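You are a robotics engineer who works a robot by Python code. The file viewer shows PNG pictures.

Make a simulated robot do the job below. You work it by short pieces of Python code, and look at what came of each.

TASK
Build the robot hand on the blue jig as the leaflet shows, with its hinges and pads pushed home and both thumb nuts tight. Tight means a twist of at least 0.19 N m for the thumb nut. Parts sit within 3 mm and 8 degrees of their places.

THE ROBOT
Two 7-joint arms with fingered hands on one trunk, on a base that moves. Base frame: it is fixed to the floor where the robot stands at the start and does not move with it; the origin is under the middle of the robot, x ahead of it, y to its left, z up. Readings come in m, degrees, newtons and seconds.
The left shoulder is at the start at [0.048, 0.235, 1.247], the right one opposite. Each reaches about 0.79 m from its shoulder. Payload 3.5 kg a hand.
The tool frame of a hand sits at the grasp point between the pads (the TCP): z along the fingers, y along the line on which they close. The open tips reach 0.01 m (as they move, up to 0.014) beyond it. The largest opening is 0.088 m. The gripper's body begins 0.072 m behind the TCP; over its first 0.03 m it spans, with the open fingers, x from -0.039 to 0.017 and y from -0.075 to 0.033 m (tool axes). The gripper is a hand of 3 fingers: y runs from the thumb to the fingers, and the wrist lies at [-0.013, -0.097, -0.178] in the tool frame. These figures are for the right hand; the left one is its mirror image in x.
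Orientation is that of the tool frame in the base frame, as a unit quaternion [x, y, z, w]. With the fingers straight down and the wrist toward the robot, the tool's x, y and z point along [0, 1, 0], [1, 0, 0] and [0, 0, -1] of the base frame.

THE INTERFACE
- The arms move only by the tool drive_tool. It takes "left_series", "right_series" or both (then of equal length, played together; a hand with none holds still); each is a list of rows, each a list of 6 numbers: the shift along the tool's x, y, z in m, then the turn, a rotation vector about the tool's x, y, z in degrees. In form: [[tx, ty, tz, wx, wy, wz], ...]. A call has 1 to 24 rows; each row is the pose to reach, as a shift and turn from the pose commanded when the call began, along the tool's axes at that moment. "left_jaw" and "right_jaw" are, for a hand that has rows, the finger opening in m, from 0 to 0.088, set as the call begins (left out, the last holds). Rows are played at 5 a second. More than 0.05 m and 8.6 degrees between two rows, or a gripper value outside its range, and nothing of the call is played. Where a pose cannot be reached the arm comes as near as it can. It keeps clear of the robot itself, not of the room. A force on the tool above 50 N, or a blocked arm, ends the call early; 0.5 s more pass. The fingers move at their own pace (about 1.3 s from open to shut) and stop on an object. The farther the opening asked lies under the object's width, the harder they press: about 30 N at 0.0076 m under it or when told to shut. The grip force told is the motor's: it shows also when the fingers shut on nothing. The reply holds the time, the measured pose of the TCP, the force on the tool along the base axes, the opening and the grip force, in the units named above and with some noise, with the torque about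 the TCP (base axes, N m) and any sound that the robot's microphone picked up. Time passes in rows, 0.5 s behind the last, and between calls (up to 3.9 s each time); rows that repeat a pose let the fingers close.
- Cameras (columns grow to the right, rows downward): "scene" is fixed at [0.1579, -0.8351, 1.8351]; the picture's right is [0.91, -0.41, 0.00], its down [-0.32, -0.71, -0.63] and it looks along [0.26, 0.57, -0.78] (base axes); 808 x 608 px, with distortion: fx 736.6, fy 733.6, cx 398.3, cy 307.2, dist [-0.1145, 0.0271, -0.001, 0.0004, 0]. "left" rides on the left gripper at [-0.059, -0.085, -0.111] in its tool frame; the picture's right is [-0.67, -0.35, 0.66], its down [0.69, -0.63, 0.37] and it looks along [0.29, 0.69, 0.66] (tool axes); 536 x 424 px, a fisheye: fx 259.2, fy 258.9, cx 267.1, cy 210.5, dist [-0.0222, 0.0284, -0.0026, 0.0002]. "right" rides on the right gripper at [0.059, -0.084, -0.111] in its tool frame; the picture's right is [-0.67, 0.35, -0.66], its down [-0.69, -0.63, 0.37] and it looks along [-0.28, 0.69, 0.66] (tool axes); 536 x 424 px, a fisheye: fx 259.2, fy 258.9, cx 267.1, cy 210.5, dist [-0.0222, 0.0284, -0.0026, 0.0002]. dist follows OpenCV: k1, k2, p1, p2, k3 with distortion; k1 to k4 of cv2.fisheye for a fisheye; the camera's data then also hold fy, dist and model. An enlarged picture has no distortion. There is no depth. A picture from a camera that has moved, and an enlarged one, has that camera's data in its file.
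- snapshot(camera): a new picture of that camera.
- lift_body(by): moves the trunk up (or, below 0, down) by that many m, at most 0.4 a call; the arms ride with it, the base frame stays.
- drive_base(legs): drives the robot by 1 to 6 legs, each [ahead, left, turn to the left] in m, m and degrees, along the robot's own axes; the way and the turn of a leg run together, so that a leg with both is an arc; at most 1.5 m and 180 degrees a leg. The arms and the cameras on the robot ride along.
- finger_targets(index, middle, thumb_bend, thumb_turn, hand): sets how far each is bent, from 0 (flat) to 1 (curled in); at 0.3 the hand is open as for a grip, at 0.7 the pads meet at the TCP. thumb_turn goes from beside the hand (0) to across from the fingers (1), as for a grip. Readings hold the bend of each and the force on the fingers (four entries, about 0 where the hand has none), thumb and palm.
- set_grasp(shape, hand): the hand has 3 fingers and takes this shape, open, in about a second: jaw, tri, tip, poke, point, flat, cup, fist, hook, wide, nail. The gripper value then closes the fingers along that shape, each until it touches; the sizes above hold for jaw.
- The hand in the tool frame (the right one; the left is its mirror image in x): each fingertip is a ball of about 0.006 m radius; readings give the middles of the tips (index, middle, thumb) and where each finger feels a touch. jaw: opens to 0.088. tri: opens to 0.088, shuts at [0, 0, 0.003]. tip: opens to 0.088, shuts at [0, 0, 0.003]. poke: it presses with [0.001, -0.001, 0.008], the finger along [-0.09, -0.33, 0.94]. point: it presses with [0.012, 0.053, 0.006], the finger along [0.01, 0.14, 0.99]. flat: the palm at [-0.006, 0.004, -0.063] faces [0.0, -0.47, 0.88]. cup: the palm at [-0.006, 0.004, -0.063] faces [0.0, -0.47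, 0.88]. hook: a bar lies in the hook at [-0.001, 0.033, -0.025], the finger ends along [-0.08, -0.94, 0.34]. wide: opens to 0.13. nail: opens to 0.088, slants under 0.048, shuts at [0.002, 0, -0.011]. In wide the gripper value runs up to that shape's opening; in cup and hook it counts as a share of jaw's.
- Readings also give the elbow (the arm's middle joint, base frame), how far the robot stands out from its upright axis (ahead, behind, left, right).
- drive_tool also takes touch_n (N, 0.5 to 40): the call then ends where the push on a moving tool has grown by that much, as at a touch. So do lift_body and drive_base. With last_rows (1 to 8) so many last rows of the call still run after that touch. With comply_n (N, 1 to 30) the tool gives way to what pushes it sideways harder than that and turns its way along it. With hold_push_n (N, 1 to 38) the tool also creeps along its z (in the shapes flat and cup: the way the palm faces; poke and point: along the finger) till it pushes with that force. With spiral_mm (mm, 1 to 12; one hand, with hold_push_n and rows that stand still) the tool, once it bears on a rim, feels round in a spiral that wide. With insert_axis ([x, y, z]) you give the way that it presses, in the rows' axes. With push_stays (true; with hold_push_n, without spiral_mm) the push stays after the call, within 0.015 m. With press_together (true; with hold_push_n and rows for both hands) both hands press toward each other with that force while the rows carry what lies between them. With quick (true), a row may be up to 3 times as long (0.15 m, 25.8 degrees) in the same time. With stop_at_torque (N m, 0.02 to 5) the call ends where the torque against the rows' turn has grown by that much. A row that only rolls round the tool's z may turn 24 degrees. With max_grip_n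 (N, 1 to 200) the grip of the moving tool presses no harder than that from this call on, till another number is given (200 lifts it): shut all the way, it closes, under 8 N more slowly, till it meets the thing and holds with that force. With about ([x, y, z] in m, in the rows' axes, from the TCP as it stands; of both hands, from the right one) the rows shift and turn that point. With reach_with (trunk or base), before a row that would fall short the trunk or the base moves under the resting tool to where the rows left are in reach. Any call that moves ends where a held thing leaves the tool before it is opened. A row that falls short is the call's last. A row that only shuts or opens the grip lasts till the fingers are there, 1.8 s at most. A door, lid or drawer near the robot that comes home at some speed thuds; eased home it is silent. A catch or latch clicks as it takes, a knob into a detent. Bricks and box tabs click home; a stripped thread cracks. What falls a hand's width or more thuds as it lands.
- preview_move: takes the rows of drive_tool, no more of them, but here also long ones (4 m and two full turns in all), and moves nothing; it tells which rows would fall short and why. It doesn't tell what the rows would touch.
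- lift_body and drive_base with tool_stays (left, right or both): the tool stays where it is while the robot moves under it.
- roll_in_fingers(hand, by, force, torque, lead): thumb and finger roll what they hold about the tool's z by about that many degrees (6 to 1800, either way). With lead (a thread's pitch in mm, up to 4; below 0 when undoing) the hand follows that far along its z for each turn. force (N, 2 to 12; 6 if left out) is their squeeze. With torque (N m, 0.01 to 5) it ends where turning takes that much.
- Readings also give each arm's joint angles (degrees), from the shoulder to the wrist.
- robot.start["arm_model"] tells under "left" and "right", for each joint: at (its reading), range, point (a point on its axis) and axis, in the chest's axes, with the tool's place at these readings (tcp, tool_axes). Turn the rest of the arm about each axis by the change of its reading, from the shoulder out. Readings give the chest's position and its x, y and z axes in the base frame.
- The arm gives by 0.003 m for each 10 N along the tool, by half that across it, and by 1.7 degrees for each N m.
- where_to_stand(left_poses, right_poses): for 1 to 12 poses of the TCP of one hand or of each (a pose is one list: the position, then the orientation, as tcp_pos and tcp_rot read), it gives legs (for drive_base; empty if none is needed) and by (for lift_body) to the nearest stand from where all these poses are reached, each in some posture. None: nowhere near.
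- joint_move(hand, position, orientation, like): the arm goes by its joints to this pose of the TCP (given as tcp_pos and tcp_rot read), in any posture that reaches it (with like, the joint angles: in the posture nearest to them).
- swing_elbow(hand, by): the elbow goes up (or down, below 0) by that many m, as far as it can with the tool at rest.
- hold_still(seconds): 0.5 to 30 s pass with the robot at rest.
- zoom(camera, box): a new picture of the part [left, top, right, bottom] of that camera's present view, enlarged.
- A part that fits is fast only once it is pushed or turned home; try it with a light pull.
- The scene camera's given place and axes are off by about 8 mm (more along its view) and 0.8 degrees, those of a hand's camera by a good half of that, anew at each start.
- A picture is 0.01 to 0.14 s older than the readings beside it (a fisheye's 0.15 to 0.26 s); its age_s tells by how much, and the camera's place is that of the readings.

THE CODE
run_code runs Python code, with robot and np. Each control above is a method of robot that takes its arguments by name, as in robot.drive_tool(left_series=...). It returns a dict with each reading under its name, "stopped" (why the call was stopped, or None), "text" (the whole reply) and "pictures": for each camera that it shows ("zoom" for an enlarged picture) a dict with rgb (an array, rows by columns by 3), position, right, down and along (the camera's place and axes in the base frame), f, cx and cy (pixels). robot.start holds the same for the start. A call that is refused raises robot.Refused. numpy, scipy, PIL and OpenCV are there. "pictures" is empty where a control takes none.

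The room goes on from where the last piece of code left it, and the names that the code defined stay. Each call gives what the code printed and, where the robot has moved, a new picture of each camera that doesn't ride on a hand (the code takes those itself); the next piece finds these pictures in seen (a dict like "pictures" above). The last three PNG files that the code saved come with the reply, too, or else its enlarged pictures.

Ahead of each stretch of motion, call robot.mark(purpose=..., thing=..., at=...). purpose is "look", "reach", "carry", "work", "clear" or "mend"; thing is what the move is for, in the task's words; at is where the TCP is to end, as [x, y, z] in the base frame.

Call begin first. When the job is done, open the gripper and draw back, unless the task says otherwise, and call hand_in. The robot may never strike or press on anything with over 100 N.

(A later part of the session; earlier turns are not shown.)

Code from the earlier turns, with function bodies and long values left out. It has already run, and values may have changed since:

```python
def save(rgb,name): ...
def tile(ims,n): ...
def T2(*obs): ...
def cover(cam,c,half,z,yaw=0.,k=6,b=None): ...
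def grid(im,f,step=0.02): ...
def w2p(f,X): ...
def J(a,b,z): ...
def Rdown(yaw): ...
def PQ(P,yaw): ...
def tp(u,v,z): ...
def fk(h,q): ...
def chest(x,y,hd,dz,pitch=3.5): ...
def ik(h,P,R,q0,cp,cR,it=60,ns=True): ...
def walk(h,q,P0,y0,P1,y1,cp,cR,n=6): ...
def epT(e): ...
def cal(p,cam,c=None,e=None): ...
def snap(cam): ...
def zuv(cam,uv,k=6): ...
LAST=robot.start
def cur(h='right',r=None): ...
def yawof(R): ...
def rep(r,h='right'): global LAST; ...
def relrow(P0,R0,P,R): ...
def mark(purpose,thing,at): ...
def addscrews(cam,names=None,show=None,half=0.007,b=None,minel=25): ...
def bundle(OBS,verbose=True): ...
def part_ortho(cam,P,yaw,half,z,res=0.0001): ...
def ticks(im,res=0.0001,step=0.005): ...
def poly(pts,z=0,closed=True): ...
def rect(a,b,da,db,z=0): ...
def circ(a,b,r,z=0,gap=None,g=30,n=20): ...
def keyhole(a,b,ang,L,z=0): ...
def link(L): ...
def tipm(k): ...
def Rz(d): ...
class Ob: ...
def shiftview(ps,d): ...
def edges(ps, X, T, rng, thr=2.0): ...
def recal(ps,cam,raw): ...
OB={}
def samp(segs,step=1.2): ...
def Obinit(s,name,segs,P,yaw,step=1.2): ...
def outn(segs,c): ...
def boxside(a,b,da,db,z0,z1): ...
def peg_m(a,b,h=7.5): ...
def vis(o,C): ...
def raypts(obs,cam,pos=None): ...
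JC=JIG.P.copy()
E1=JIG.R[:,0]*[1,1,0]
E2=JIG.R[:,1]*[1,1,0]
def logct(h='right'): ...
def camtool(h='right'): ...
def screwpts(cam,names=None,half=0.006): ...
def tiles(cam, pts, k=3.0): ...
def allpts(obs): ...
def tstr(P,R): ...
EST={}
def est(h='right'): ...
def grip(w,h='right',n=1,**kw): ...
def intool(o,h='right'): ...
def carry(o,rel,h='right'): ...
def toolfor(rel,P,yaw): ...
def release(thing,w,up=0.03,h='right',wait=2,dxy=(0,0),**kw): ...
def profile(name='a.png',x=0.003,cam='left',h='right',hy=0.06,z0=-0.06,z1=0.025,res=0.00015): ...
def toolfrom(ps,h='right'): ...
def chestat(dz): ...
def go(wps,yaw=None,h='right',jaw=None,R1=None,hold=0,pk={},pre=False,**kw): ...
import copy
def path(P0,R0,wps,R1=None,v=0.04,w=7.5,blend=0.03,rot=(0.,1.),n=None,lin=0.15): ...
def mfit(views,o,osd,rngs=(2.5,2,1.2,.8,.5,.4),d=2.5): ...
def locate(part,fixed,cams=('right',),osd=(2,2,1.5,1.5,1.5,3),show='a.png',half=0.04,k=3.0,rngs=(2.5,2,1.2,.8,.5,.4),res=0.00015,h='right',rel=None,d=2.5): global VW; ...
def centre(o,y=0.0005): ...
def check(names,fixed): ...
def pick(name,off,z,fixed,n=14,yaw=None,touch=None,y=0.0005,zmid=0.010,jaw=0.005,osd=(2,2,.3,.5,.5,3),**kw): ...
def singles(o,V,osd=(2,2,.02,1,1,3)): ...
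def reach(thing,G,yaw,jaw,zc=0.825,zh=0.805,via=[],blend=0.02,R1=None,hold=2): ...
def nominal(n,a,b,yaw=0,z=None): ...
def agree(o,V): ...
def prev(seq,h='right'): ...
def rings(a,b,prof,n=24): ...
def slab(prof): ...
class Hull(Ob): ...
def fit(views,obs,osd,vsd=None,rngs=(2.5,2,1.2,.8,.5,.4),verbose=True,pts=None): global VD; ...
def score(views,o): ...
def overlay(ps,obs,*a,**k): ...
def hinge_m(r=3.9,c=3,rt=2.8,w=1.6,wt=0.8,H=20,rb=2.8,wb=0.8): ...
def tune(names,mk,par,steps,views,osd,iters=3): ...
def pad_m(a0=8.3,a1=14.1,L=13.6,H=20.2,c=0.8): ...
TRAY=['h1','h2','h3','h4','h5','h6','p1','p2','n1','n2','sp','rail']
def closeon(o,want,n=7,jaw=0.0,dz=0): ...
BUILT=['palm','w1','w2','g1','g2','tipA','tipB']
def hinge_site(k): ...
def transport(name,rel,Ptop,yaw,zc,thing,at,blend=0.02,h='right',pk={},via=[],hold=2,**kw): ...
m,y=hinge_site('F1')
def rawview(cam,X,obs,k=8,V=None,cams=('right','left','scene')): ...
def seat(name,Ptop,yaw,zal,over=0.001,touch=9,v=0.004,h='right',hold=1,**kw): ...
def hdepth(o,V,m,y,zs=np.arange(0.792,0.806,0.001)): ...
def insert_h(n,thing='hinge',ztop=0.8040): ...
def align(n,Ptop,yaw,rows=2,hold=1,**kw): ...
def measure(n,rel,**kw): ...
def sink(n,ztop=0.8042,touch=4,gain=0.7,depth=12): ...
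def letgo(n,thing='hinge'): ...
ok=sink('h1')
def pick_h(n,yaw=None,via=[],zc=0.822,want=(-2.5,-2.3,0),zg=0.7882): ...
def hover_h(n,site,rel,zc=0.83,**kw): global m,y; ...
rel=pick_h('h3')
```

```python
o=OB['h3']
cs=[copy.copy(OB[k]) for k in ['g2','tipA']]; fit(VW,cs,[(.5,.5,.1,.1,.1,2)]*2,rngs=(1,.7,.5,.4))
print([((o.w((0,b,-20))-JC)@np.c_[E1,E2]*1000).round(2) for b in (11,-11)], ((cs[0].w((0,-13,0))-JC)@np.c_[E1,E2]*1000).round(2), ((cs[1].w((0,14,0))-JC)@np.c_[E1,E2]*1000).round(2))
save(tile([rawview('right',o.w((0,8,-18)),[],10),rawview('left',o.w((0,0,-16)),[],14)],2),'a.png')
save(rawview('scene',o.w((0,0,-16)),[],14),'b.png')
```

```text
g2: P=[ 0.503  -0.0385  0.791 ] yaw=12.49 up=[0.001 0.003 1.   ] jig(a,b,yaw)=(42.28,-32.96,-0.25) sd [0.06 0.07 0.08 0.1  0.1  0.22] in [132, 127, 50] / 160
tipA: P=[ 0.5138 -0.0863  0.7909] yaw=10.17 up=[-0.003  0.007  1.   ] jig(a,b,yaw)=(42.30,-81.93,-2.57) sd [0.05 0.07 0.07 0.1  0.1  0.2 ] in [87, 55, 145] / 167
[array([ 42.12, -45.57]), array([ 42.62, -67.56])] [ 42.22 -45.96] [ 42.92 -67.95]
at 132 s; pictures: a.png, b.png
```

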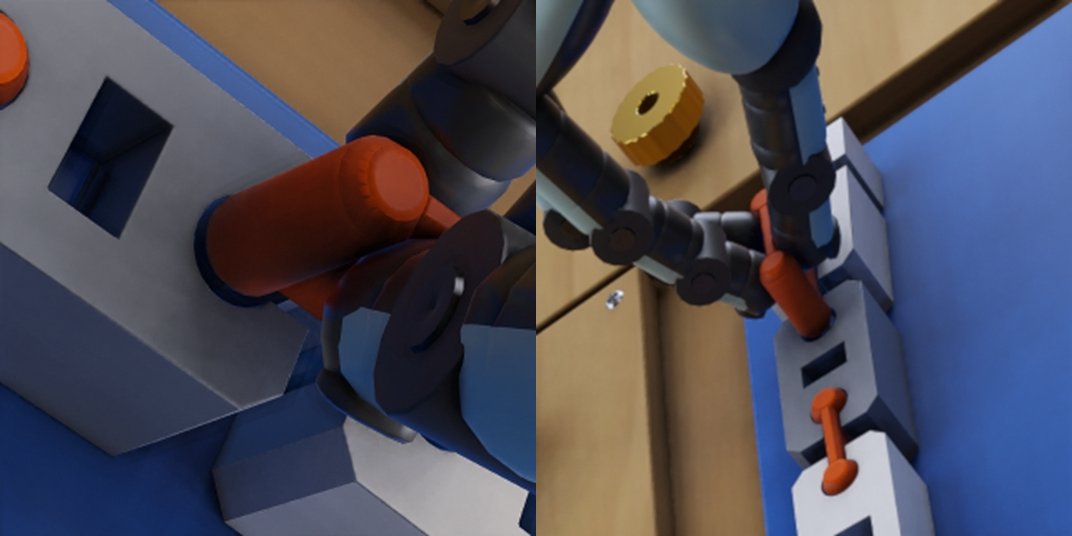

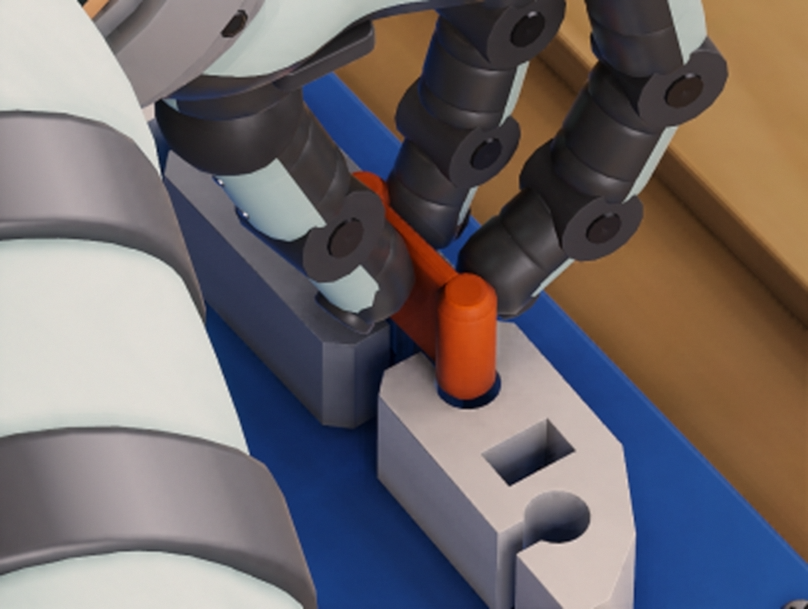

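```python
OB['g2'],OB['tipA']=cs; m,y=hinge_site('F3'); rel=intool(o)
mark('work','hinge',np.r_[m[:2],0.802])
rows=[[-0.0004,dy,0,0,0,0] for dy in (-0.0008,-0.001,0.0005,0.001,0.0002,0.0002,0.0002)]
r=rep(robot.drive_tool(right_series=rows,hold_push_n=2.5)); EST['right']=None; print(r['right_finger forces'],r.get('right_touch'))
V=locate(o,[OB[k] for k in BUILT],cams=('right','left','scene'),rel=rel,osd=(1.5,1.5,1.5,4,4,4),half=0.03,d=1,res=0.00012,k=4,show='c.png')
```

```text
F3 a,b 42.57 -56.95 yaw 1.82 len 22.01
t=133.5 P=[ 0.5088 -0.0595  0.8024] yaw=7.16 z=[ 0.046 -0.006 -0.999] F=[0.3, 0.7, -0.2] T=[0.02, -0.01, 0.01] w=0.0001 g=4.9 q=[29.3, 32.0, -56.6, 116.5, 33.5, -107.7, 107.6] stop=None
  > right joints allow a turn about the tool's z of: [60.0, -80.0]
[3.3, 2.1, 0.0, 0.1, 4.7, 0.1] [[0.0069, 0.0009, 0.0043], [-0.0104, 0.004, 0.002], [-0.0001, -0.0026, 0.0028]]
 view 0 [-1.08  0.89  0.27 -0.12 -0.06 -0.07] in 1124 screws 3 / 6
 view 1 [-0.05  0.36 -0.12 -0.14  0.04 -0.02] in 1197 screws 9 / 9
 view 2 [-0.04  0.04  0.04 -0.    0.   -0.  ] in 287 screws 13 / 13
tool P=[ 0.5097 -0.0591  0.8028] yaw=7.08 z=[ 0.047 -0.009 -0.999]
h3: P=[ 0.5086 -0.0619  0.8041] yaw=13.41 up=[0.01  0.011 1.   ] jig(a,b,yaw)=(42.58,-57.03,0.67) sd [0.12 0.13 0.15 0.77 0.67 0.48] in [32, 35, 41] / 100
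at 134 s; pictures: scene, c.png
```

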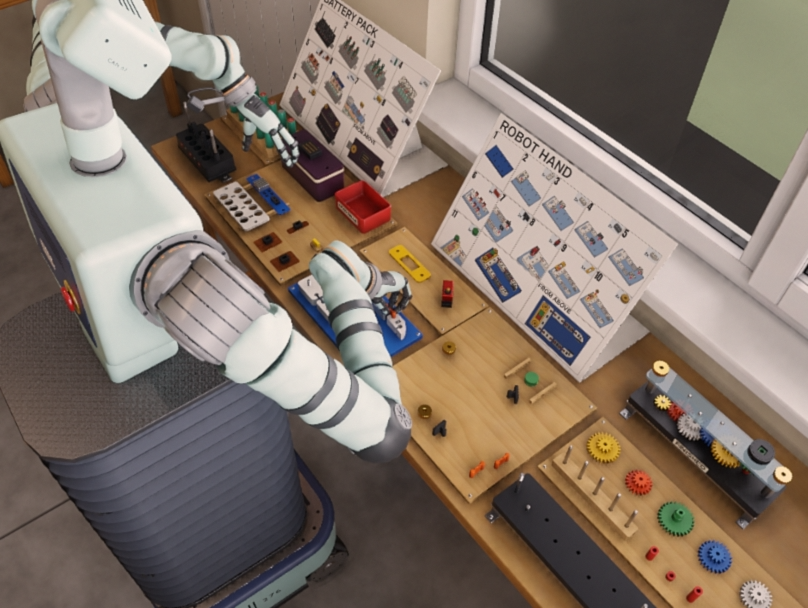

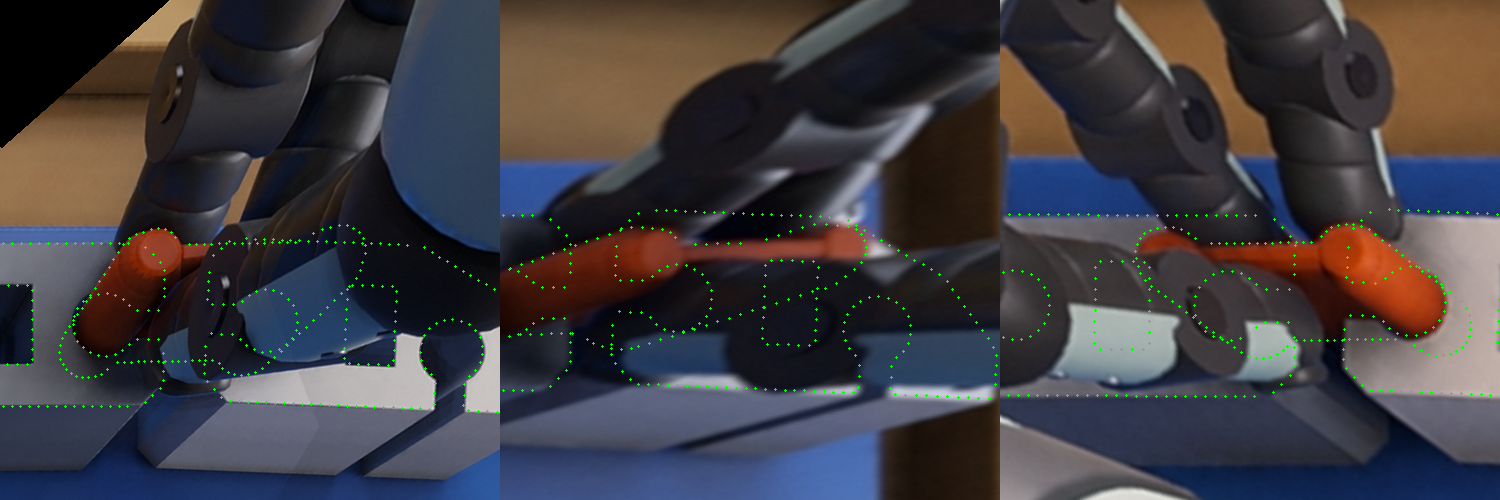

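```python
letgo('h3')
ADJ={'F1':['palm','w1'],'F2':['w1','g2'],'F3':['g2','tipA'],'N1':['palm','w2'],'N2':['w2','g1'],'N3':['g1','tipB']}
def relink(names,V=None): fit(V or VW,[OB[k] for k in names],[(.4,.4,.05,.05,.05,.5 if k=='palm' else 2) for k in names],rngs=(1,.7,.5,.4))
relink(['w1','g2','tipA','w2','g1','tipB'])
def hover_h(n,site,rel,zc=0.83,**kw):
    global m,y
    m,y=hinge_site(site)
    r=transport(n,rel,np.r_[m[:2],0.818],y,zc,'hinge',np.r_[m[:2],0.802],hold=3,**kw); print(r['right_fingertips'],r['right_finger forces'])
    measure(n,rel); relink(ADJ[site]); m,y=hinge_site(site)
    rel=align(n,np.r_[m[:2],0.8130],y,hold=3); return measure(n,rel)
rel=pick_h('h4',zc=0.818)
e=hover_h('h4','N1',rel,zc=0.826,via=[J(-25,-110,0.826)])
```

```text
t=135.6 P=[ 0.5092 -0.0601  0.8163] yaw=7.16 z=[ 0.046 -0.006 -0.999] F=[0.4, -0.1, 0.9] T=[0.0, 0.04, 0.03] w=0.0179 g=0.0 q=[29.2, 31.5, -54.7, 118.6, 35.7, -111.0, 107.5] stop=None
  > right joints allow a turn about the tool's z of: [50.0, -80.0]
 view 0 [-1.18  0.43  0.5   0.11  0.04  0.03] in 1081 screws 3 / 6
 view 1 [-0.    0.19 -0.06 -0.14  0.05 -0.02] in 1211 screws 8 / 10
 view 2 [-0.04  0.03  0.05 -0.    0.   -0.  ] in 364 screws 13 / 15
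tool P=[ 0.5097 -0.059   0.8158] yaw=7.08 z=[ 0.044 -0.004 -0.999]
h3: P=[ 0.5086 -0.0622  0.7925] yaw=13.90 up=[0.005 0.015 1.   ] jig(a,b,yaw)=(42.55,-57.34,1.17) sd [0.14 0.16 0.2  0.81 0.73 0.56] in [29, 25, 24] / 100
stands over the links by 1.5 mm
w1: P=[0.4909 0.0129 0.7911] yaw=13.15 up=[0.001 0.004 1.   ] jig(a,b,yaw)=(41.78,19.83,0.41) sd [0.04 0.06 0.05 0.05 0.05 0.14] in [167, 163, 6] / 180
g2: P=[ 0.5029 -0.0386  0.791 ] yaw=12.91 up=[0.001 0.003 1.   ] jig(a,b,yaw)=(42.17,-32.97,0.17) sd [0.05 0.07 0.05 0.05 0.05 0.18] in [147, 134, 78] / 160
tipA: P=[ 0.5135 -0.0864  0.7909] yaw=10.66 up=[-0.003  0.007  1.   ] jig(a,b,yaw)=(41.97,-82.02,-2.07) sd [0.04 0.07 0.04 0.05 0.05 0.18] in [55, 87, 157] / 167
w2: P=[ 0.4096 -0.0052  0.791 ] yaw=12.73 up=[0.001 0.001 1.   ] jig(a,b,yaw)=(-41.49,20.16,-0.00) sd [0.03 0.05 0.04 0.05 0.05 0.11] in [176, 169, 76] / 180
g1: P=[ 0.4212 -0.0568  0.7909] yaw=12.66 up=[0.005 0.001 1.   ] jig(a,b,yaw)=(-41.51,-32.81,-0.07) sd [0.04 0.06 0.05 0.05 0.05 0.19] in [152, 153, 6] / 160
tipB: P=[ 0.4319 -0.1047  0.7909] yaw=14.06 up=[0.002 0.003 1.   ] jig(a,b,yaw)=(-41.70,-81.86,1.32) sd [0.04 0.08 0.05 0.05 0.05 0.18] in [161, 153, 0] / 167
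t=138.3 P=[ 0.447  -0.207   0.7901] yaw=16.83 z=[ 0.003 -0.002 -1.   ] F=[-0.5, -1.0, -0.2] T=[0.03, -0.03, -0.01] w=0.0179 g=0.0 q=[12.9, 64.7, -56.1, 134.1, 23.3, -77.6, 97.2] stop=None
  > right joints allow a turn about the tool's z of: [100.0, -80.0]
 view 0 [-1.02 -0.19  0.97  0.13  0.05 -0.15] in 429 screws 4 / 4
tool P=[ 0.448  -0.2077  0.7902] yaw=16.76 z=[ 0.001 -0.002 -1.   ]
hinge in tool [-3.8981 -2.4765  0.1762]
h4: P=[ 0.447  -0.2123  0.79  ] yaw=17.00 up=[ 0.002 -0.001  1.   ] jig(a,b,yaw)=(-50.68,-190.10,4.27) sd [0.26 0.15 0.29 0.82 0.76 0.85] in [67] / 100
t=139.3 P=[ 0.4474 -0.2116  0.7866] yaw=16.83 z=[ 0.003 -0.002 -1.   ] F=[0.3, -0.5, -0.4] T=[0.02, 0.03, -0.06] w=0.0 g=6.5 q=[12.6, 65.2, -56.1, 133.8, 22.7, -76.6, 97.0] stop=None
  > right joints allow a turn about the tool's z of: [100.0, -80.0]
  tips [[0.0051, 0.0046, 0.0046], [-0.009, 0.0069, 0.0031], [0.0001, -0.0077, 0.0027]] ff [1.7, 1.2, 0.0, 0.0, 2.9, 0.0] touch [[0.0074, 0.0007, 0.0029], [-0.0102, 0.0024, 0.0046], [-0.0006, -0.0029, 0.003]]
 view 0 [-0.59  0.71  1.31  0.16  0.07  0.  ] in 397 screws 4 / 4
 view 1 [-0.91  0.23  0.17  0.01 -0.07  0.03] in 325 screws 9 / 10
tool P=[ 0.448  -0.21    0.7882] yaw=16.75 z=[ 0.001 -0.001 -1.   ]
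h4: P=[ 0.4469 -0.2121  0.79  ] yaw=17.17 up=[-0.006 -0.002  1.   ] jig(a,b,yaw)=(-50.69,-189.94,4.43) sd [0.18 0.16 0.2  0.73 0.78 0.51] in [46, 35] / 81
[-1.7742 -1.6552 -1.7773]
N1 a,b -41.86 48.92 yaw 1.98 len 21.53
t=142.8 P=[0.405  0.0236 0.8149] yaw=14.47 z=[-0.004 -0.005 -1.   ] F=[-0.3, -0.5, 0.0] T=[-0.01, -0.08, 0.0] w=0.0 g=6.8 q=[25.9, 15.1, -64.4, 118.5, 33.0, -124.4, 112.0] stop=None
  > right joints allow a turn about the tool's z of: [30.0, -340.0]
[[0.0051, 0.0046, 0.0046], [-0.0099, 0.0078, 0.0029], [0.0005, -0.0054, 0.003]] [5.0, 3.0, 0.1, 0.1, 7.3, 0.0]
 view 0 [-1.14  0.35  0.82 -0.02 -0.07 -0.04] in 986 screws 8 / 10
 view 1 [-0.48 -1.14  1.15 -0.04 -0.03  0.01] in 998 screws 6 / 9
 view 2 [-0.05 -0.06  0.05  0.    0.   -0.  ] in 1176 screws 13 / 16
tool P=[0.4043 0.0247 0.8152] yaw=14.47 z=[-0.003 -0.004 -1.   ]
h4: P=[0.4031 0.0235 0.8183] yaw=16.95 up=[ 0.071 -0.014  0.997] jig(a,b,yaw)=(-41.49,49.53,4.21) sd [0.1  0.13 0.13 0.63 0.44 0.35] in [54, 49, 63] / 101
per view da,db,score [[-0.03, 0.02, 51.95], [0.0, -0.17, 49.42], [0.07, 0.09, 58.29]]
bottom off by a,b -0.95 1.19 yaw 2.24 z 0.7984
palm: P=[0.4368 0.0619 0.791 ] yaw=102.66 up=[0.001 0.001 1.   ] jig(a,b,yaw)=(-0.20,79.59,89.93) sd [0.03 0.02 0.03 0.04 0.04 0.05] in [392, 397, 201] / 431
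w2: P=[ 0.4096 -0.0052  0.791 ] yaw=12.69 up=[0.001 0.001 1.   ] jig(a,b,yaw)=(-41.50,20.14,-0.05) sd [0.04 0.06 0.04 0.05 0.05 0.12] in [137, 73, 166] / 180
N1 a,b -41.86 48.89 yaw 1.96 len 21.52
t=143.8 P=[0.4039 0.0229 0.8092] yaw=12.41 z=[ 0.067 -0.015 -0.998] F=[-0.4, -0.7, 0.6] T=[0.01, 0.04, -0.01] w=0.0 g=7.3 q=[25.1, 14.3, -67.0, 117.1, 27.4, -125.3, 114.6] stop=None
  > right joints allow a turn about the tool's z of: [30.0, -100.0]
 view 0 [-1.17 -0.78  0.66  0.04 -0.01 -0.05] in 980 screws 9 / 10
 view 1 [-0.36 -1.1   1.01 -0.07  0.01  0.01] in 1032 screws 7 / 11
 view 2 [-0.08 -0.01  0.04  0.   -0.   -0.  ] in 1199 screws 13 / 14
tool P=[0.4043 0.0233 0.8103] yaw=12.33 z=[ 0.066 -0.016 -0.998]
h4: P=[0.4032 0.0227 0.8127] yaw=9.32 up=[-0.022  0.022  1.   ] jig(a,b,yaw)=(-41.61,48.75,-3.42) sd [0.11 0.14 0.12 0.63 0.47 0.36] in [58, 46, 55] / 98
per view da,db,score [[-0.02, 0.06, 54.77], [-0.18, -0.09, 58.49], [0.09, -0.13, 64.58]]
bottom off by a,b 0.57 -0.66 yaw -5.38 z 0.7927
at 144 s; pictures: scene, b.png, a.png
```

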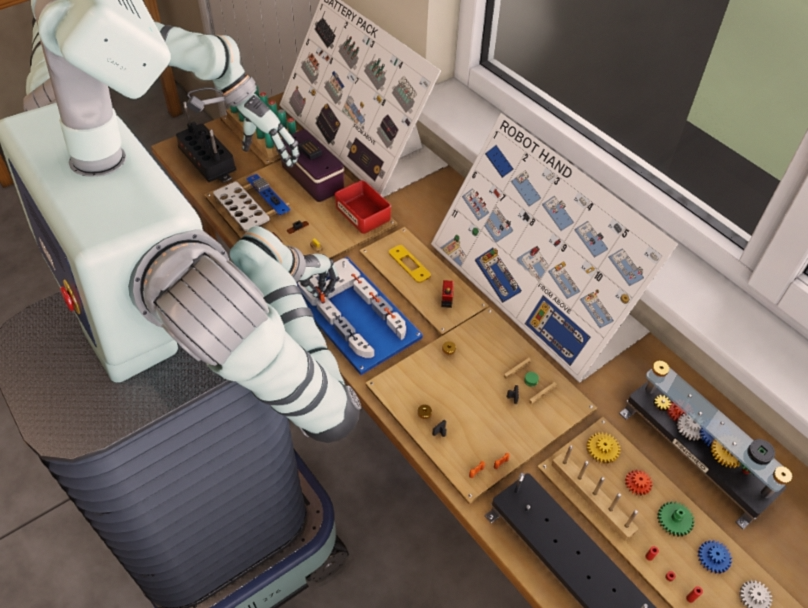

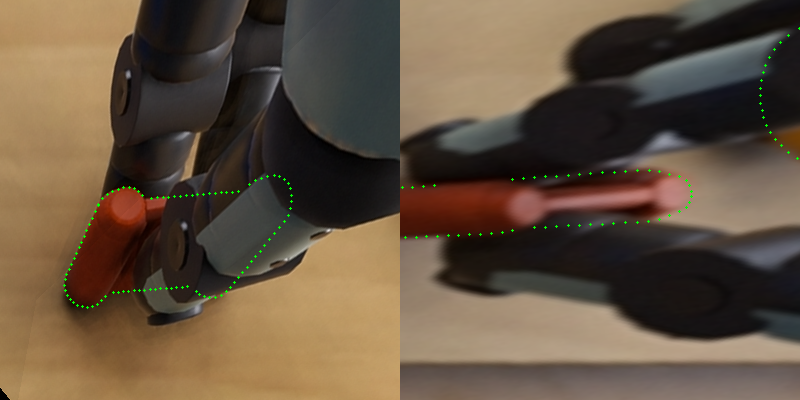

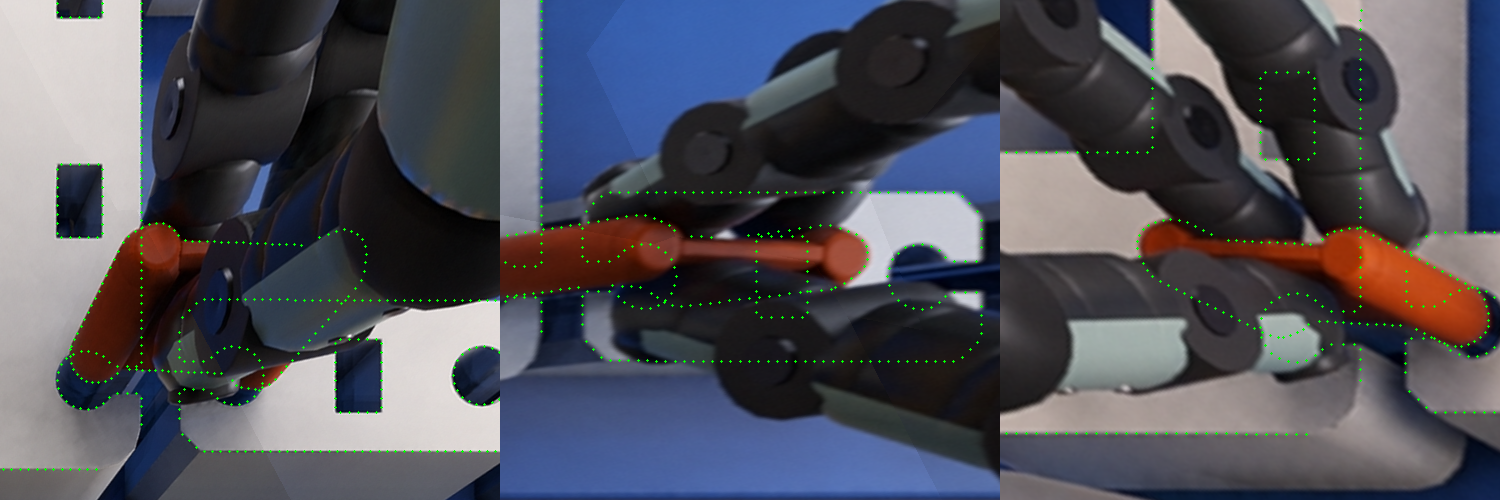

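```python
def sink(n,ztop=0.8042,touch=4,gain=0.7,depth=12):
    o=OB[n]; rel=intool(o); P,R=est(); e=(o.w((0,0,-depth))-m)*[1,1,0]*gain; dz=o.P[2]-ztop; dy=-(o.yaw()-y+180)%360; dy=((y-o.yaw()+180)%360-180)*gain
    R1=Rz(dy)@R; c=o.P-P; e=e+(Rz(dy)@c-c)*[1,1,0]
    rows=[relrow(P,R,P-e-[0,0,0.0005],R1)]+[relrow(P,R,P-e-[0,0,z],R1) for z in np.linspace(0.0005,dz,4)[1:]]
    r=rep(robot.drive_tool(right_series=rows,touch_n=touch)); EST['right']=None; print(r['right_finger forces'])
    return inside(n,rel)
def inside(n,rel):
    o=OB[n]; V=locate(o,[OB[k] for k in BUILT],cams=('right','left','scene'),rel=rel,osd=(1.5,1.5,1.5,4,4,4),half=0.03,d=1,res=0.00012,k=4,show='c.png')
    e=o.w((0,0,-20))-m; print('bottom off by a,b',round(e@E1*1000,2),round(e@E2*1000,2),'yaw',round(o.yaw()-y,2),'z',round(o.w((0,0,-20))[2],4))
    return o.P[2]<0.8075 and np.linalg.norm((o.w((0,0,-16))-m)[:2])<0.0015
def wiggle(n,thing='hinge'):
    o=OB[n]; rel=intool(o); P,R=est(); e=R.T@((m-o.w((0,0,-20)))*[1,1,0]); dy=(y-o.yaw()+180)%360-180; mark('work',thing,np.r_[m[:2],0.802])
    rows=[[float(e[0]),float(e[1]+d),0,0,0,float(-dy*0.7)] for d in (-0.0008,-0.001,0.0005,0.001,0,0,0)]
    r=rep(robot.drive_tool(right_series=rows,hold_push_n=2.5)); EST['right']=None; return inside(n,rel)
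ok=sink('h4'); print(ok)
```

```text
t=145.0 P=[0.4039 0.0243 0.8024] yaw=16.09 z=[ 0.065 -0.016 -0.998] F=[-0.2, 0.7, -0.5] T=[0.0, 0.02, -0.03] w=0.0 g=6.9 q=[27.7, 16.8, -69.6, 116.8, 27.9, -121.0, 113.5] stop=None
  > right joints allow a turn about the tool's z of: [40.0, -100.0]
[5.5, 2.7, 0.0, 0.0, 7.6, 0.0]
 view 0 [ 0.02  0.21  1.71 -0.01 -0.02 -0.11] in 913 screws 5 / 8
 view 1 [-0.66 -1.15  1.07 -0.07 -0.02  0.02] in 924 screws 7 / 9
 view 2 [-0.05  0.01 -0.    0.   -0.   -0.  ] in 1112 screws 13 / 16
tool P=[0.4038 0.0244 0.8034] yaw=16.06 z=[ 0.068 -0.015 -0.998]
h4: P=[0.4022 0.0231 0.8059] yaw=12.17 up=[-0.004  0.02   1.   ] jig(a,b,yaw)=(-42.51,49.33,-0.56) sd [0.11 0.15 0.15 0.69 0.58 0.36] in [26, 47, 32] / 98
bottom off by a,b -0.67 0.03 yaw -2.52 z 0.7859
True
at 145 s; pictures: scene, c.png
```

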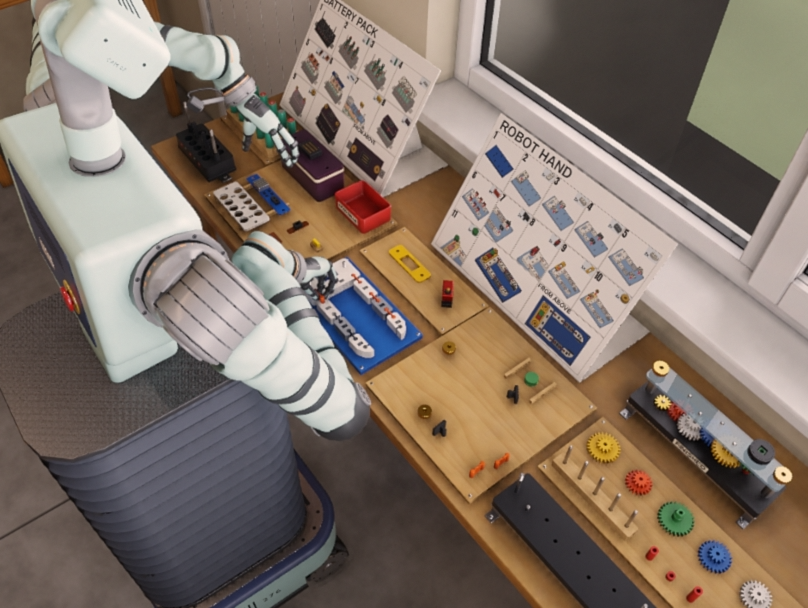

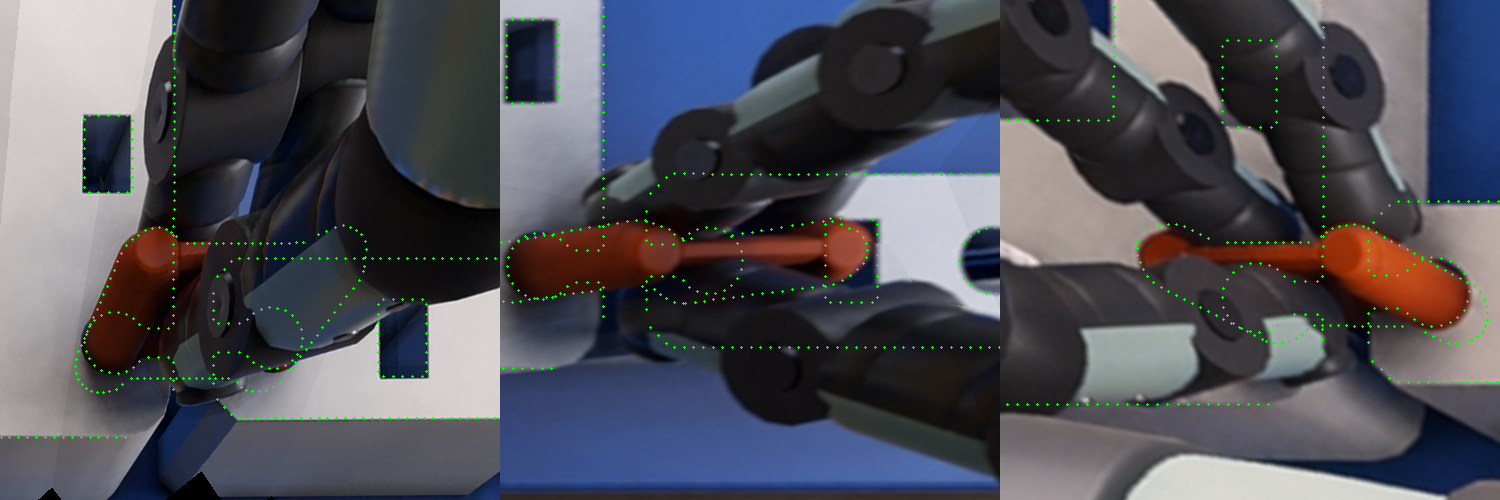

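```python
letgo('h4')
rel=pick_h('h6',zc=0.825)
e=hover_h('h6','N2',rel,zc=0.828)
```

```text
t=147.2 P=[0.4029 0.0238 0.8147] yaw=16.08 z=[ 0.066 -0.015 -0.998] F=[-0.3, 0.2, -0.3] T=[-0.02, 0.01, 0.02] w=0.0165 g=0.1 q=[26.9, 16.0, -67.8, 118.8, 29.2, -123.7, 112.5] stop=None
  > right joints allow a turn about the tool's z of: [40.0, -100.0]
 view 0 [-0.13  0.38 -5.67  0.03 -0.19 -0.04] in 773 screws 2 / 3
 view 1 [-0.15 -1.47  0.97 -0.06  0.01  0.02] in 976 screws 7 / 9
 view 2 [-0.07  0.05 -0.02 -0.   -0.   -0.  ] in 1094 screws 13 / 15
tool P=[0.4039 0.0236 0.8099] yaw=16.06 z=[ 0.068 -0.014 -0.998]
h4: P=[0.4027 0.023  0.7928] yaw=13.68 up=[ 0.005 -0.019  1.   ] jig(a,b,yaw)=(-41.98,49.11,0.94) sd [0.13 0.17 0.16 0.78 0.62 0.51] in [29, 20, 32] / 99
stands over the links by 1.8 mm
t=152.4 P=[ 0.5059 -0.4013  0.7947] yaw=106.07 z=[-0.001 -0.006 -1.   ] F=[0.3, 0.1, -0.2] T=[0.06, -0.01, 0.0] w=0.0166 g=0.2 q=[83.9, 86.1, -135.3, 90.2, -24.2, 53.7, 27.8] stop=None
  > right joints allow a turn about the tool's z of: [60.0, -190.0]
 view 0 [-0.77 -0.82  0.18  0.09  0.   -0.08] in 472 screws 2 / 2
tool P=[ 0.5043 -0.4012  0.796 ] yaw=106.04 z=[-0.002 -0.004 -1.   ]
hinge in tool [-3.9211 -2.8954  6.0031]
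h6: P=[ 0.5088 -0.403   0.79  ] yaw=106.12 up=[-0.001 -0.     1.   ] jig(a,b,yaw)=(-32.37,-389.72,93.38) sd [0.16 0.25 0.29 0.69 0.8  0.78] in [61] / 100
t=153.4 P=[ 0.5064 -0.4015  0.7891] yaw=106.07 z=[-0.001 -0.006 -1.   ] F=[0.2, -0.3, 0.9] T=[0.02, -0.01, 0.02] w=0.0 g=6.6 q=[82.2, 85.0, -134.4, 89.0, -23.1, 53.6, 26.9] stop=None
  > right joints allow a turn about the tool's z of: [60.0, -190.0]
  tips [[0.0051, 0.0041, 0.0038], [-0.0095, 0.0075, 0.0035], [-0.0008, -0.0088, 0.0024]] ff [1.4, 0.6, 0.0, 0.0, 2.0, 0.0] touch [[0.008, -0.0001, 0.0036], [-0.0119, 0.0019, 0.0034], [-0.0004, -0.0042, 0.0033]]
 view 0 [-0.98 -0.96 -0.29 -0.04 -0.07 -0.1 ] in 379 screws 2 / 2
 view 1 [-2.17  0.31  0.92 -0.12 -0.13  0.03] in 327 screws 9 / 11
tool P=[ 0.5055 -0.4002  0.789 ] yaw=106.04 z=[-0.002 -0.004 -1.   ]
h6: P=[ 0.5085 -0.4023  0.7902] yaw=107.06 up=[-0.     0.044  0.999] jig(a,b,yaw)=(-32.59,-389.03,94.32) sd [0.15 0.25 0.09 0.9  0.63 0.67] in [48, 44] / 115
[-2.2276 -2.8662 -1.1927]
N2 a,b -41.5 -8.84 yaw 0.08 len 21.94
t=158.7 P=[ 0.419  -0.034   0.8151] yaw=11.95 z=[ 0.037  0.001 -0.999] F=[-0.1, 0.9, 1.2] T=[0.02, 0.0, -0.01] w=0.0016 g=7.6 q=[60.5, 33.9, -92.4, 130.8, 57.7, -127.1, 155.4] stop=None
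  > right joints allow a turn about the tool's z of: [20.0, -220.0]
[[0.0051, 0.0041, 0.0038], [-0.0097, 0.0069, 0.0022], [0.0002, -0.006, 0.002]] [4.6, 2.3, 0.0, 0.0, 6.1, 0.0]
 view 0 [-2.04  1.98  0.32 -0.07 -0.08 -0.05] in 880 screws 7 / 8
 view 1 [-0.29 -1.08  2.12 -0.04  0.   -0.05] in 965 screws 5 / 8
 view 2 [-0.06  0.06 -0.04 -0.   -0.   -0.  ] in 161 screws 10 / 14
tool P=[ 0.4192 -0.032   0.8167] yaw=11.94 z=[ 0.039  0.001 -0.999]
h6: P=[ 0.4185 -0.0333  0.8184] yaw=15.30 up=[0.063 0.047 0.997] jig(a,b,yaw)=(-39.00,-9.29,2.57) sd [0.14 0.16 0.17 0.68 0.59 0.43] in [58, 44, 0] / 100
Traceback (most recent call last):
  File "code79", line 10, in hover_h
    measure(n,rel); relink(ADJ[site]); m,y=hinge_site(site)
    ~~~~~~~^^^^^^^
  File "code73", line 6, in measure
    o=OB[n]; V=locate(o,[OB[k] for k in BUILT],cams=('right','left','scene'),rel=rel,**dict(dict(osd=(1.5,1.5,1,4,4,4),half=0.03,d=1.2,res=0.00012,k=4),**kw)); agree(o,V)
                                                                                                                                                                ~~~~~^^^^^
  File "code54", line 6, in agree
    c=copy.copy(o); fit([v],[c],[(2,2,.02,.3,.3,1)],rngs=(2,1.5,1.2,.8,.5,.4),verbose=False); out.append(np.r_[(c.P-o.P)@E1*1000,(c.P-o.P)@E2*1000,score([v],c)])
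                    ~~~^^^^^^^^^^^^^^^^^^^^^^^^^^^^^^^^^^^^^^^^^^^^^^^^^^^^^^^^^^^^^^^^^^^^^
  File "code61", line 50, in fit
    Jm=np.vstack(Js)*sd; r=np.concatenate(rs); W=np.concatenate(ws); dx=np.zeros(len(x)); tag=np.array(tag)
       ~~~~~~~~~^^^^
ValueError: need at least one array to concatenate
at 159 s; pictures: scene, b.png, a.png
```

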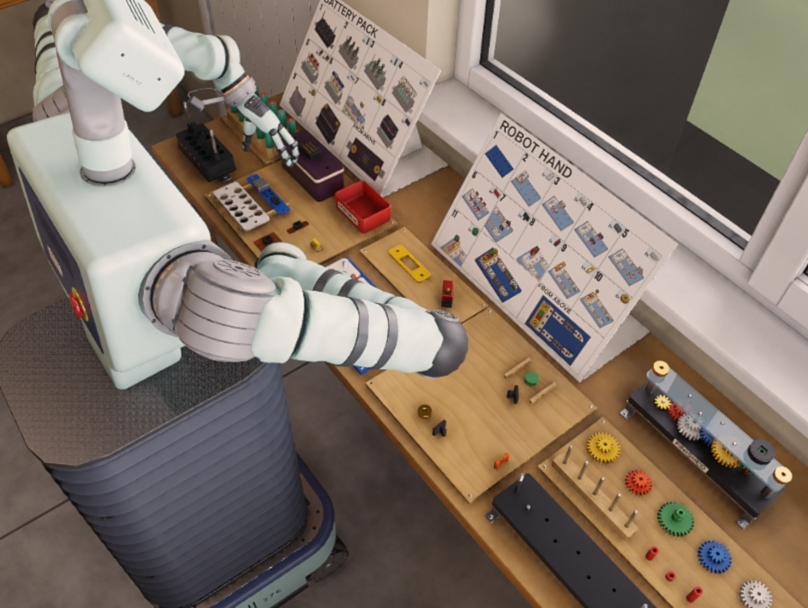

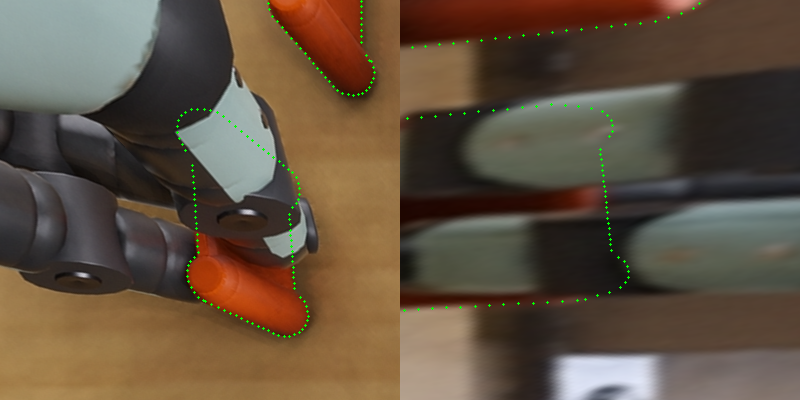

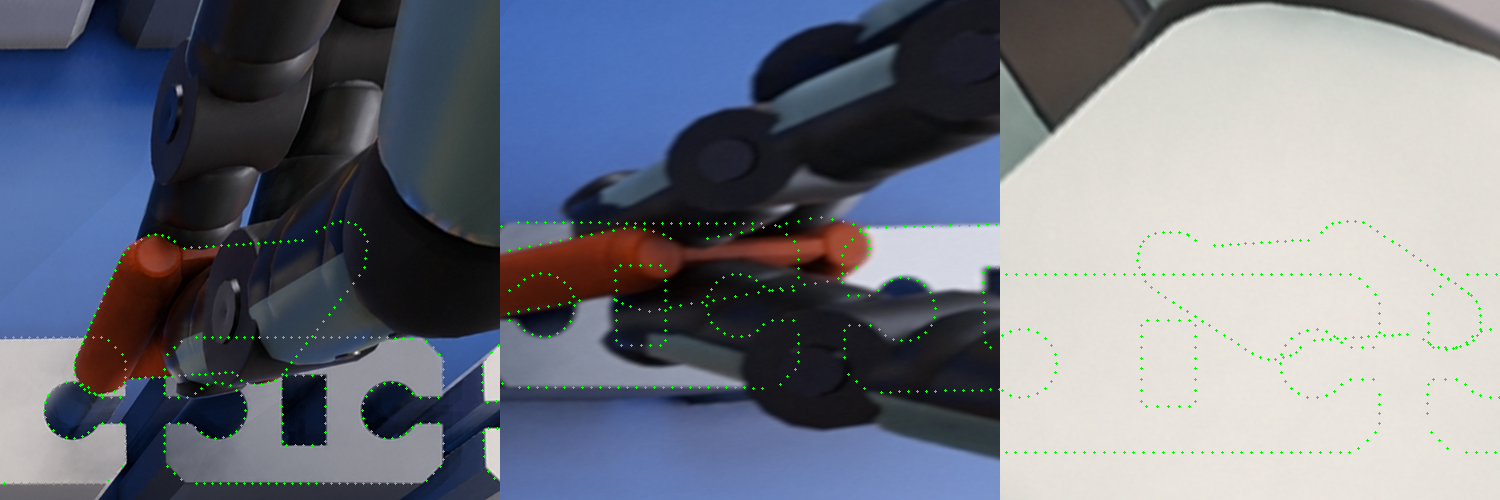

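```python
print(LAST['right_elbow'],LAST['chest position'],LAST['left_tcp_pos'])
def agree(o,V):
    out=[]
    for v in V:
        try:
            c=copy.copy(o); fit([v],[c],[(2,2,.02,.3,.3,1)],rngs=(2,1.5,1.2,.8,.5,.4),verbose=False); out.append(np.r_[(c.P-o.P)@E1*1000,(c.P-o.P)@E2*1000,score([v],c)])
        except ValueError: out.append(np.zeros(3))
    print('per view da,db,score',np.array(out).round(2).tolist())
relink(ADJ['N2']); m,y=hinge_site('N2')
rel=align('h6',np.r_[m[:2],0.8130],y,hold=3); e=measure('h6',rel)
assert e<1.3
ok=sink('h6'); print(ok)
```

```text
[0.4626, -0.3144, 1.0295] [0.1015, -0.0483, 1.1743] [0.4026, 0.2647, 0.9511]
w2: P=[ 0.4094 -0.0054  0.791 ] yaw=13.41 up=[0.001 0.001 1.   ] jig(a,b,yaw)=(-41.75,19.96,0.67) sd [0.04 0.06 0.04 0.05 0.05 0.14] in [162, 169, 0] / 180
g1: P=[ 0.4213 -0.0569  0.7909] yaw=12.64 up=[0.005 0.001 1.   ] jig(a,b,yaw)=(-41.41,-32.84,-0.09) sd [0.06 0.08 0.05 0.05 0.05 0.24] in [127, 67, 0] / 160
N2 a,b -41.47 -8.94 yaw 0.41 len 21.8
t=159.8 P=[ 0.4171 -0.0326  0.8112] yaw=9.51 z=[ 0.112  0.044 -0.993] F=[0.3, -0.9, 0.3] T=[0.0, -0.02, 0.0] w=0.0014 g=7.6 q=[54.1, 32.8, -91.4, 130.6, 51.0, -132.6, 157.5] stop=None
  > right joints allow a turn about the tool's z of: [50.0, -240.0]
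 view 0 [-0.35  0.41 -0.63  0.05 -0.04  0.02] in 980 screws 6 / 7
 view 1 [-0.29 -1.11  2.15 -0.03  0.   -0.06] in 1010 screws 5 / 6
 view 2 [-0.05  0.07 -0.08 -0.   -0.   -0.  ] in 546 screws 10 / 15
tool P=[ 0.4174 -0.0331  0.8115] yaw=9.58 z=[ 0.111  0.045 -0.993]
h6: P=[ 0.4161 -0.0342  0.8135] yaw=12.37 up=[-0.009  0.005  1.   ] jig(a,b,yaw)=(-41.53,-9.63,-0.37) sd [0.14 0.16 0.14 0.68 0.59 0.43] in [56, 54, 3] / 98
per view da,db,score [[-0.01, 0.01, 54.49], [0.0, -0.07, 54.34], [0.07, 1.25, 5.72]]
bottom off by a,b 0.1 -0.82 yaw -0.78 z 0.7935
t=161.1 P=[ 0.4168 -0.0326  0.8012] yaw=10.09 z=[ 0.109  0.044 -0.993] F=[0.3, 0.0, -0.8] T=[0.03, -0.02, -0.02] w=0.0013 g=6.6 q=[48.8, 32.6, -88.2, 128.9, 44.8, -129.2, 150.1] stop=None
  > right joints allow a turn about the tool's z of: [60.0, -230.0]
[4.5, 2.3, 0.1, 0.1, 6.0, 0.0]
 view 0 [ 0.44  0.77  0.54 -0.02 -0.2  -0.06] in 889 screws 5 / 6
 view 1 [-0.27 -0.71  2.11 -0.08 -0.03 -0.08] in 983 screws 5 / 6
 view 2 [-0.03  0.06 -0.08 -0.   -0.   -0.  ] in 684 screws 11 / 15
tool P=[ 0.4176 -0.0321  0.8026] yaw=10.05 z=[ 0.111  0.044 -0.993]
h6: P=[ 0.4166 -0.0333  0.8044] yaw=12.98 up=[0.002 0.014 1.   ] jig(a,b,yaw)=(-40.88,-8.79,0.24) sd [0.16 0.17 0.17 0.77 0.88 0.45] in [32, 43, 5] / 99
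bottom off by a,b 0.49 -0.1 yaw -0.17 z 0.7844
True
at 161 s; pictures: scene, a.png, c.png
```

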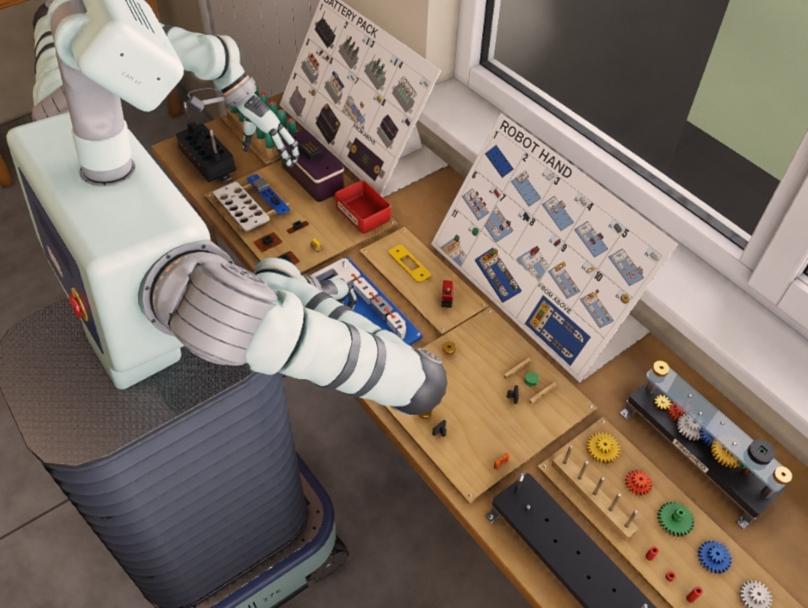

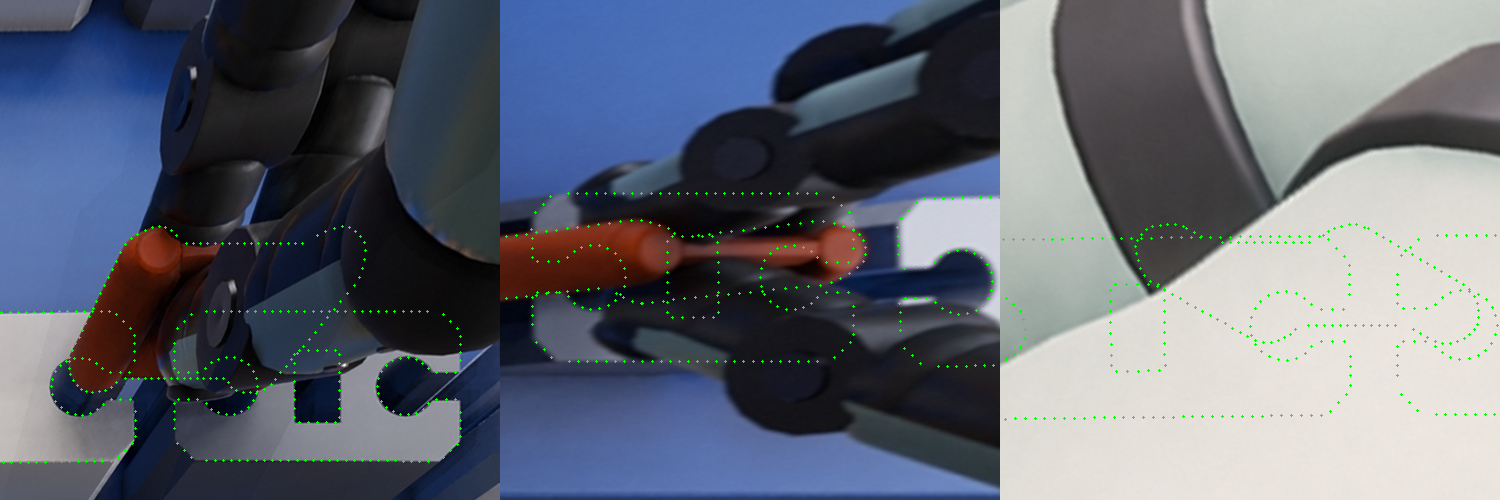

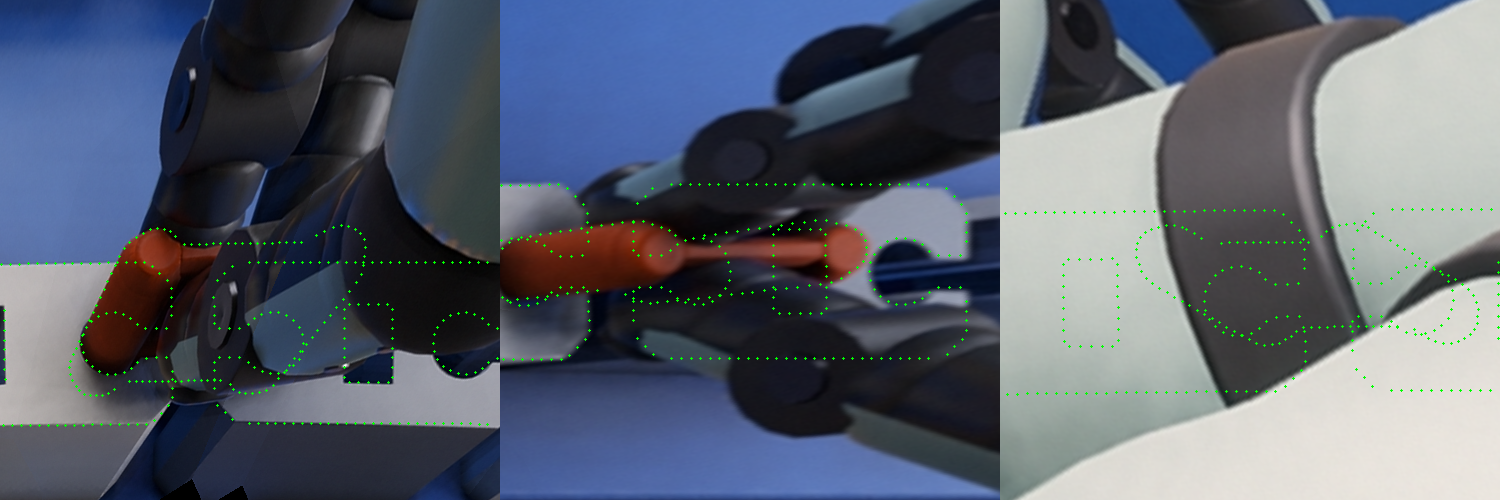

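```python
letgo('h6'); print(LAST['right_elbow'])
mark('reach','hinge',OB['h5'].P)
r=rep(robot.swing_elbow(hand='right',by=-0.06)); EST['right']=None; print(r['right_elbow'],r['chest position'])
rel=pick_h('h5',zc=0.822,via=[J(20,-170,0.822)]); print(LAST['right_elbow'],LAST['chest position'])
```

```text
t=163.1 P=[ 0.4166 -0.0321  0.8137] yaw=10.09 z=[ 0.107  0.044 -0.993] F=[-1.1, 0.7, -0.5] T=[-0.01, -0.04, 0.01] w=0.0201 g=0.0 q=[48.1, 32.7, -85.7, 131.0, 47.5, -132.5, 150.0] stop=None
  > right joints allow a turn about the tool's z of: [50.0, -220.0]
 view 0 [-0.54  0.7  -6.14  0.08 -0.04  0.02] in 823 screws 2 / 3
 view 1 [ 0.02 -0.71  1.78 -0.1   0.02 -0.07] in 974 screws 5 / 6
 view 2 [-0.02  0.11 -0.06 -0.   -0.   -0.  ] in 659 screws 11 / 14
tool P=[ 0.4174 -0.0321  0.8088] yaw=10.11 z=[ 0.109  0.046 -0.993]
h6: P=[ 0.4157 -0.0335  0.793 ] yaw=12.55 up=[-0.004  0.007  1.   ] jig(a,b,yaw)=(-41.75,-8.84,-0.19) sd [0.18 0.24 0.22 0.85 0.6  0.59] in [29, 28, 1] / 99
stands over the links by 2.0 mm
[0.4239, -0.3333, 0.9814]
t=164.0 P=[ 0.4166 -0.0322  0.8137] yaw=10.09 z=[ 0.104  0.043 -0.994] F=[0.5, 1.0, 0.5] T=[0.0, -0.02, -0.01] w=0.0201 g=0.0 q=[30.3, 28.8, -70.7, 130.7, 33.7, -128.7, 127.3] stop=None
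[0.3529, -0.3509, 0.9237] [0.0994, -0.047, 1.1746]
t=168.8 P=[ 0.5504 -0.4042  0.7926] yaw=103.06 z=[ 0.002 -0.002 -1.   ] F=[-0.1, 0.3, -0.4] T=[-0.02, 0.01, -0.01] w=0.0201 g=0.1 q=[77.4, 80.7, -127.3, 78.7, -23.8, 59.4, 29.0] stop=None
  > right joints allow a turn about the tool's z of: [60.0, -200.0]
 view 0 [-0.56 -2.07  0.69 -0.02  0.07 -0.1 ] in 329 screws 4 / 4
tool P=[ 0.5492 -0.4034  0.792 ] yaw=102.95 z=[ 0.003 -0.001 -1.   ]
hinge in tool [-2.6754 -2.8271  1.8812]
h5: P=[ 0.5524 -0.4056  0.7901] yaw=103.21 up=[-0.001  0.     1.   ] jig(a,b,yaw)=(9.55,-401.86,90.48) sd [0.16 0.24 0.29 0.62 0.8  0.72] in [68] / 100
t=169.9 P=[ 0.5499 -0.4049  0.7873] yaw=103.06 z=[ 0.002 -0.002 -1.   ] F=[0.5, 0.3, 0.3] T=[-0.01, 0.0, 0.02] w=0.0 g=7.1 q=[76.7, 80.3, -127.0, 78.2, -23.4, 59.4, 28.5] stop=None
  > right joints allow a turn about the tool's z of: [60.0, -200.0]
  tips [[0.0054, 0.0044, 0.0034], [-0.0088, 0.0048, 0.0041], [-0.001, -0.0112, 0.003]] ff [0.8, 0.4, 0.0, 0.0, 1.1, 0.0] touch [[0.0074, -0.0002, 0.0041], [-0.0111, 0.0009, 0.0038], [0.0002, -0.0054, 0.0024]]
 view 0 [ 0.48 -1.63 -0.39  0.08  0.08 -0.08] in 293 screws 3 / 3
 view 1 [-0.38  0.34  1.71 -0.06 -0.04 -0.12] in 274 screws 8 / 10
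tool P=[ 0.5494 -0.4028  0.7888] yaw=102.98 z=[ 0.002  0.    -1.   ]
h5: P=[ 0.5529 -0.4063  0.7898] yaw=103.90 up=[0.021 0.004 1.   ] jig(a,b,yaw)=(9.83,-402.65,91.17) sd [0.18 0.27 0.11 0.99 0.66 1.03] in [35, 53] / 115
[-2.5876 -4.1646 -1.0414]
[0.4096, -0.4899, 1.198] [0.0993, -0.0491, 1.179]
at 170 s; pictures: scene, b.png
```

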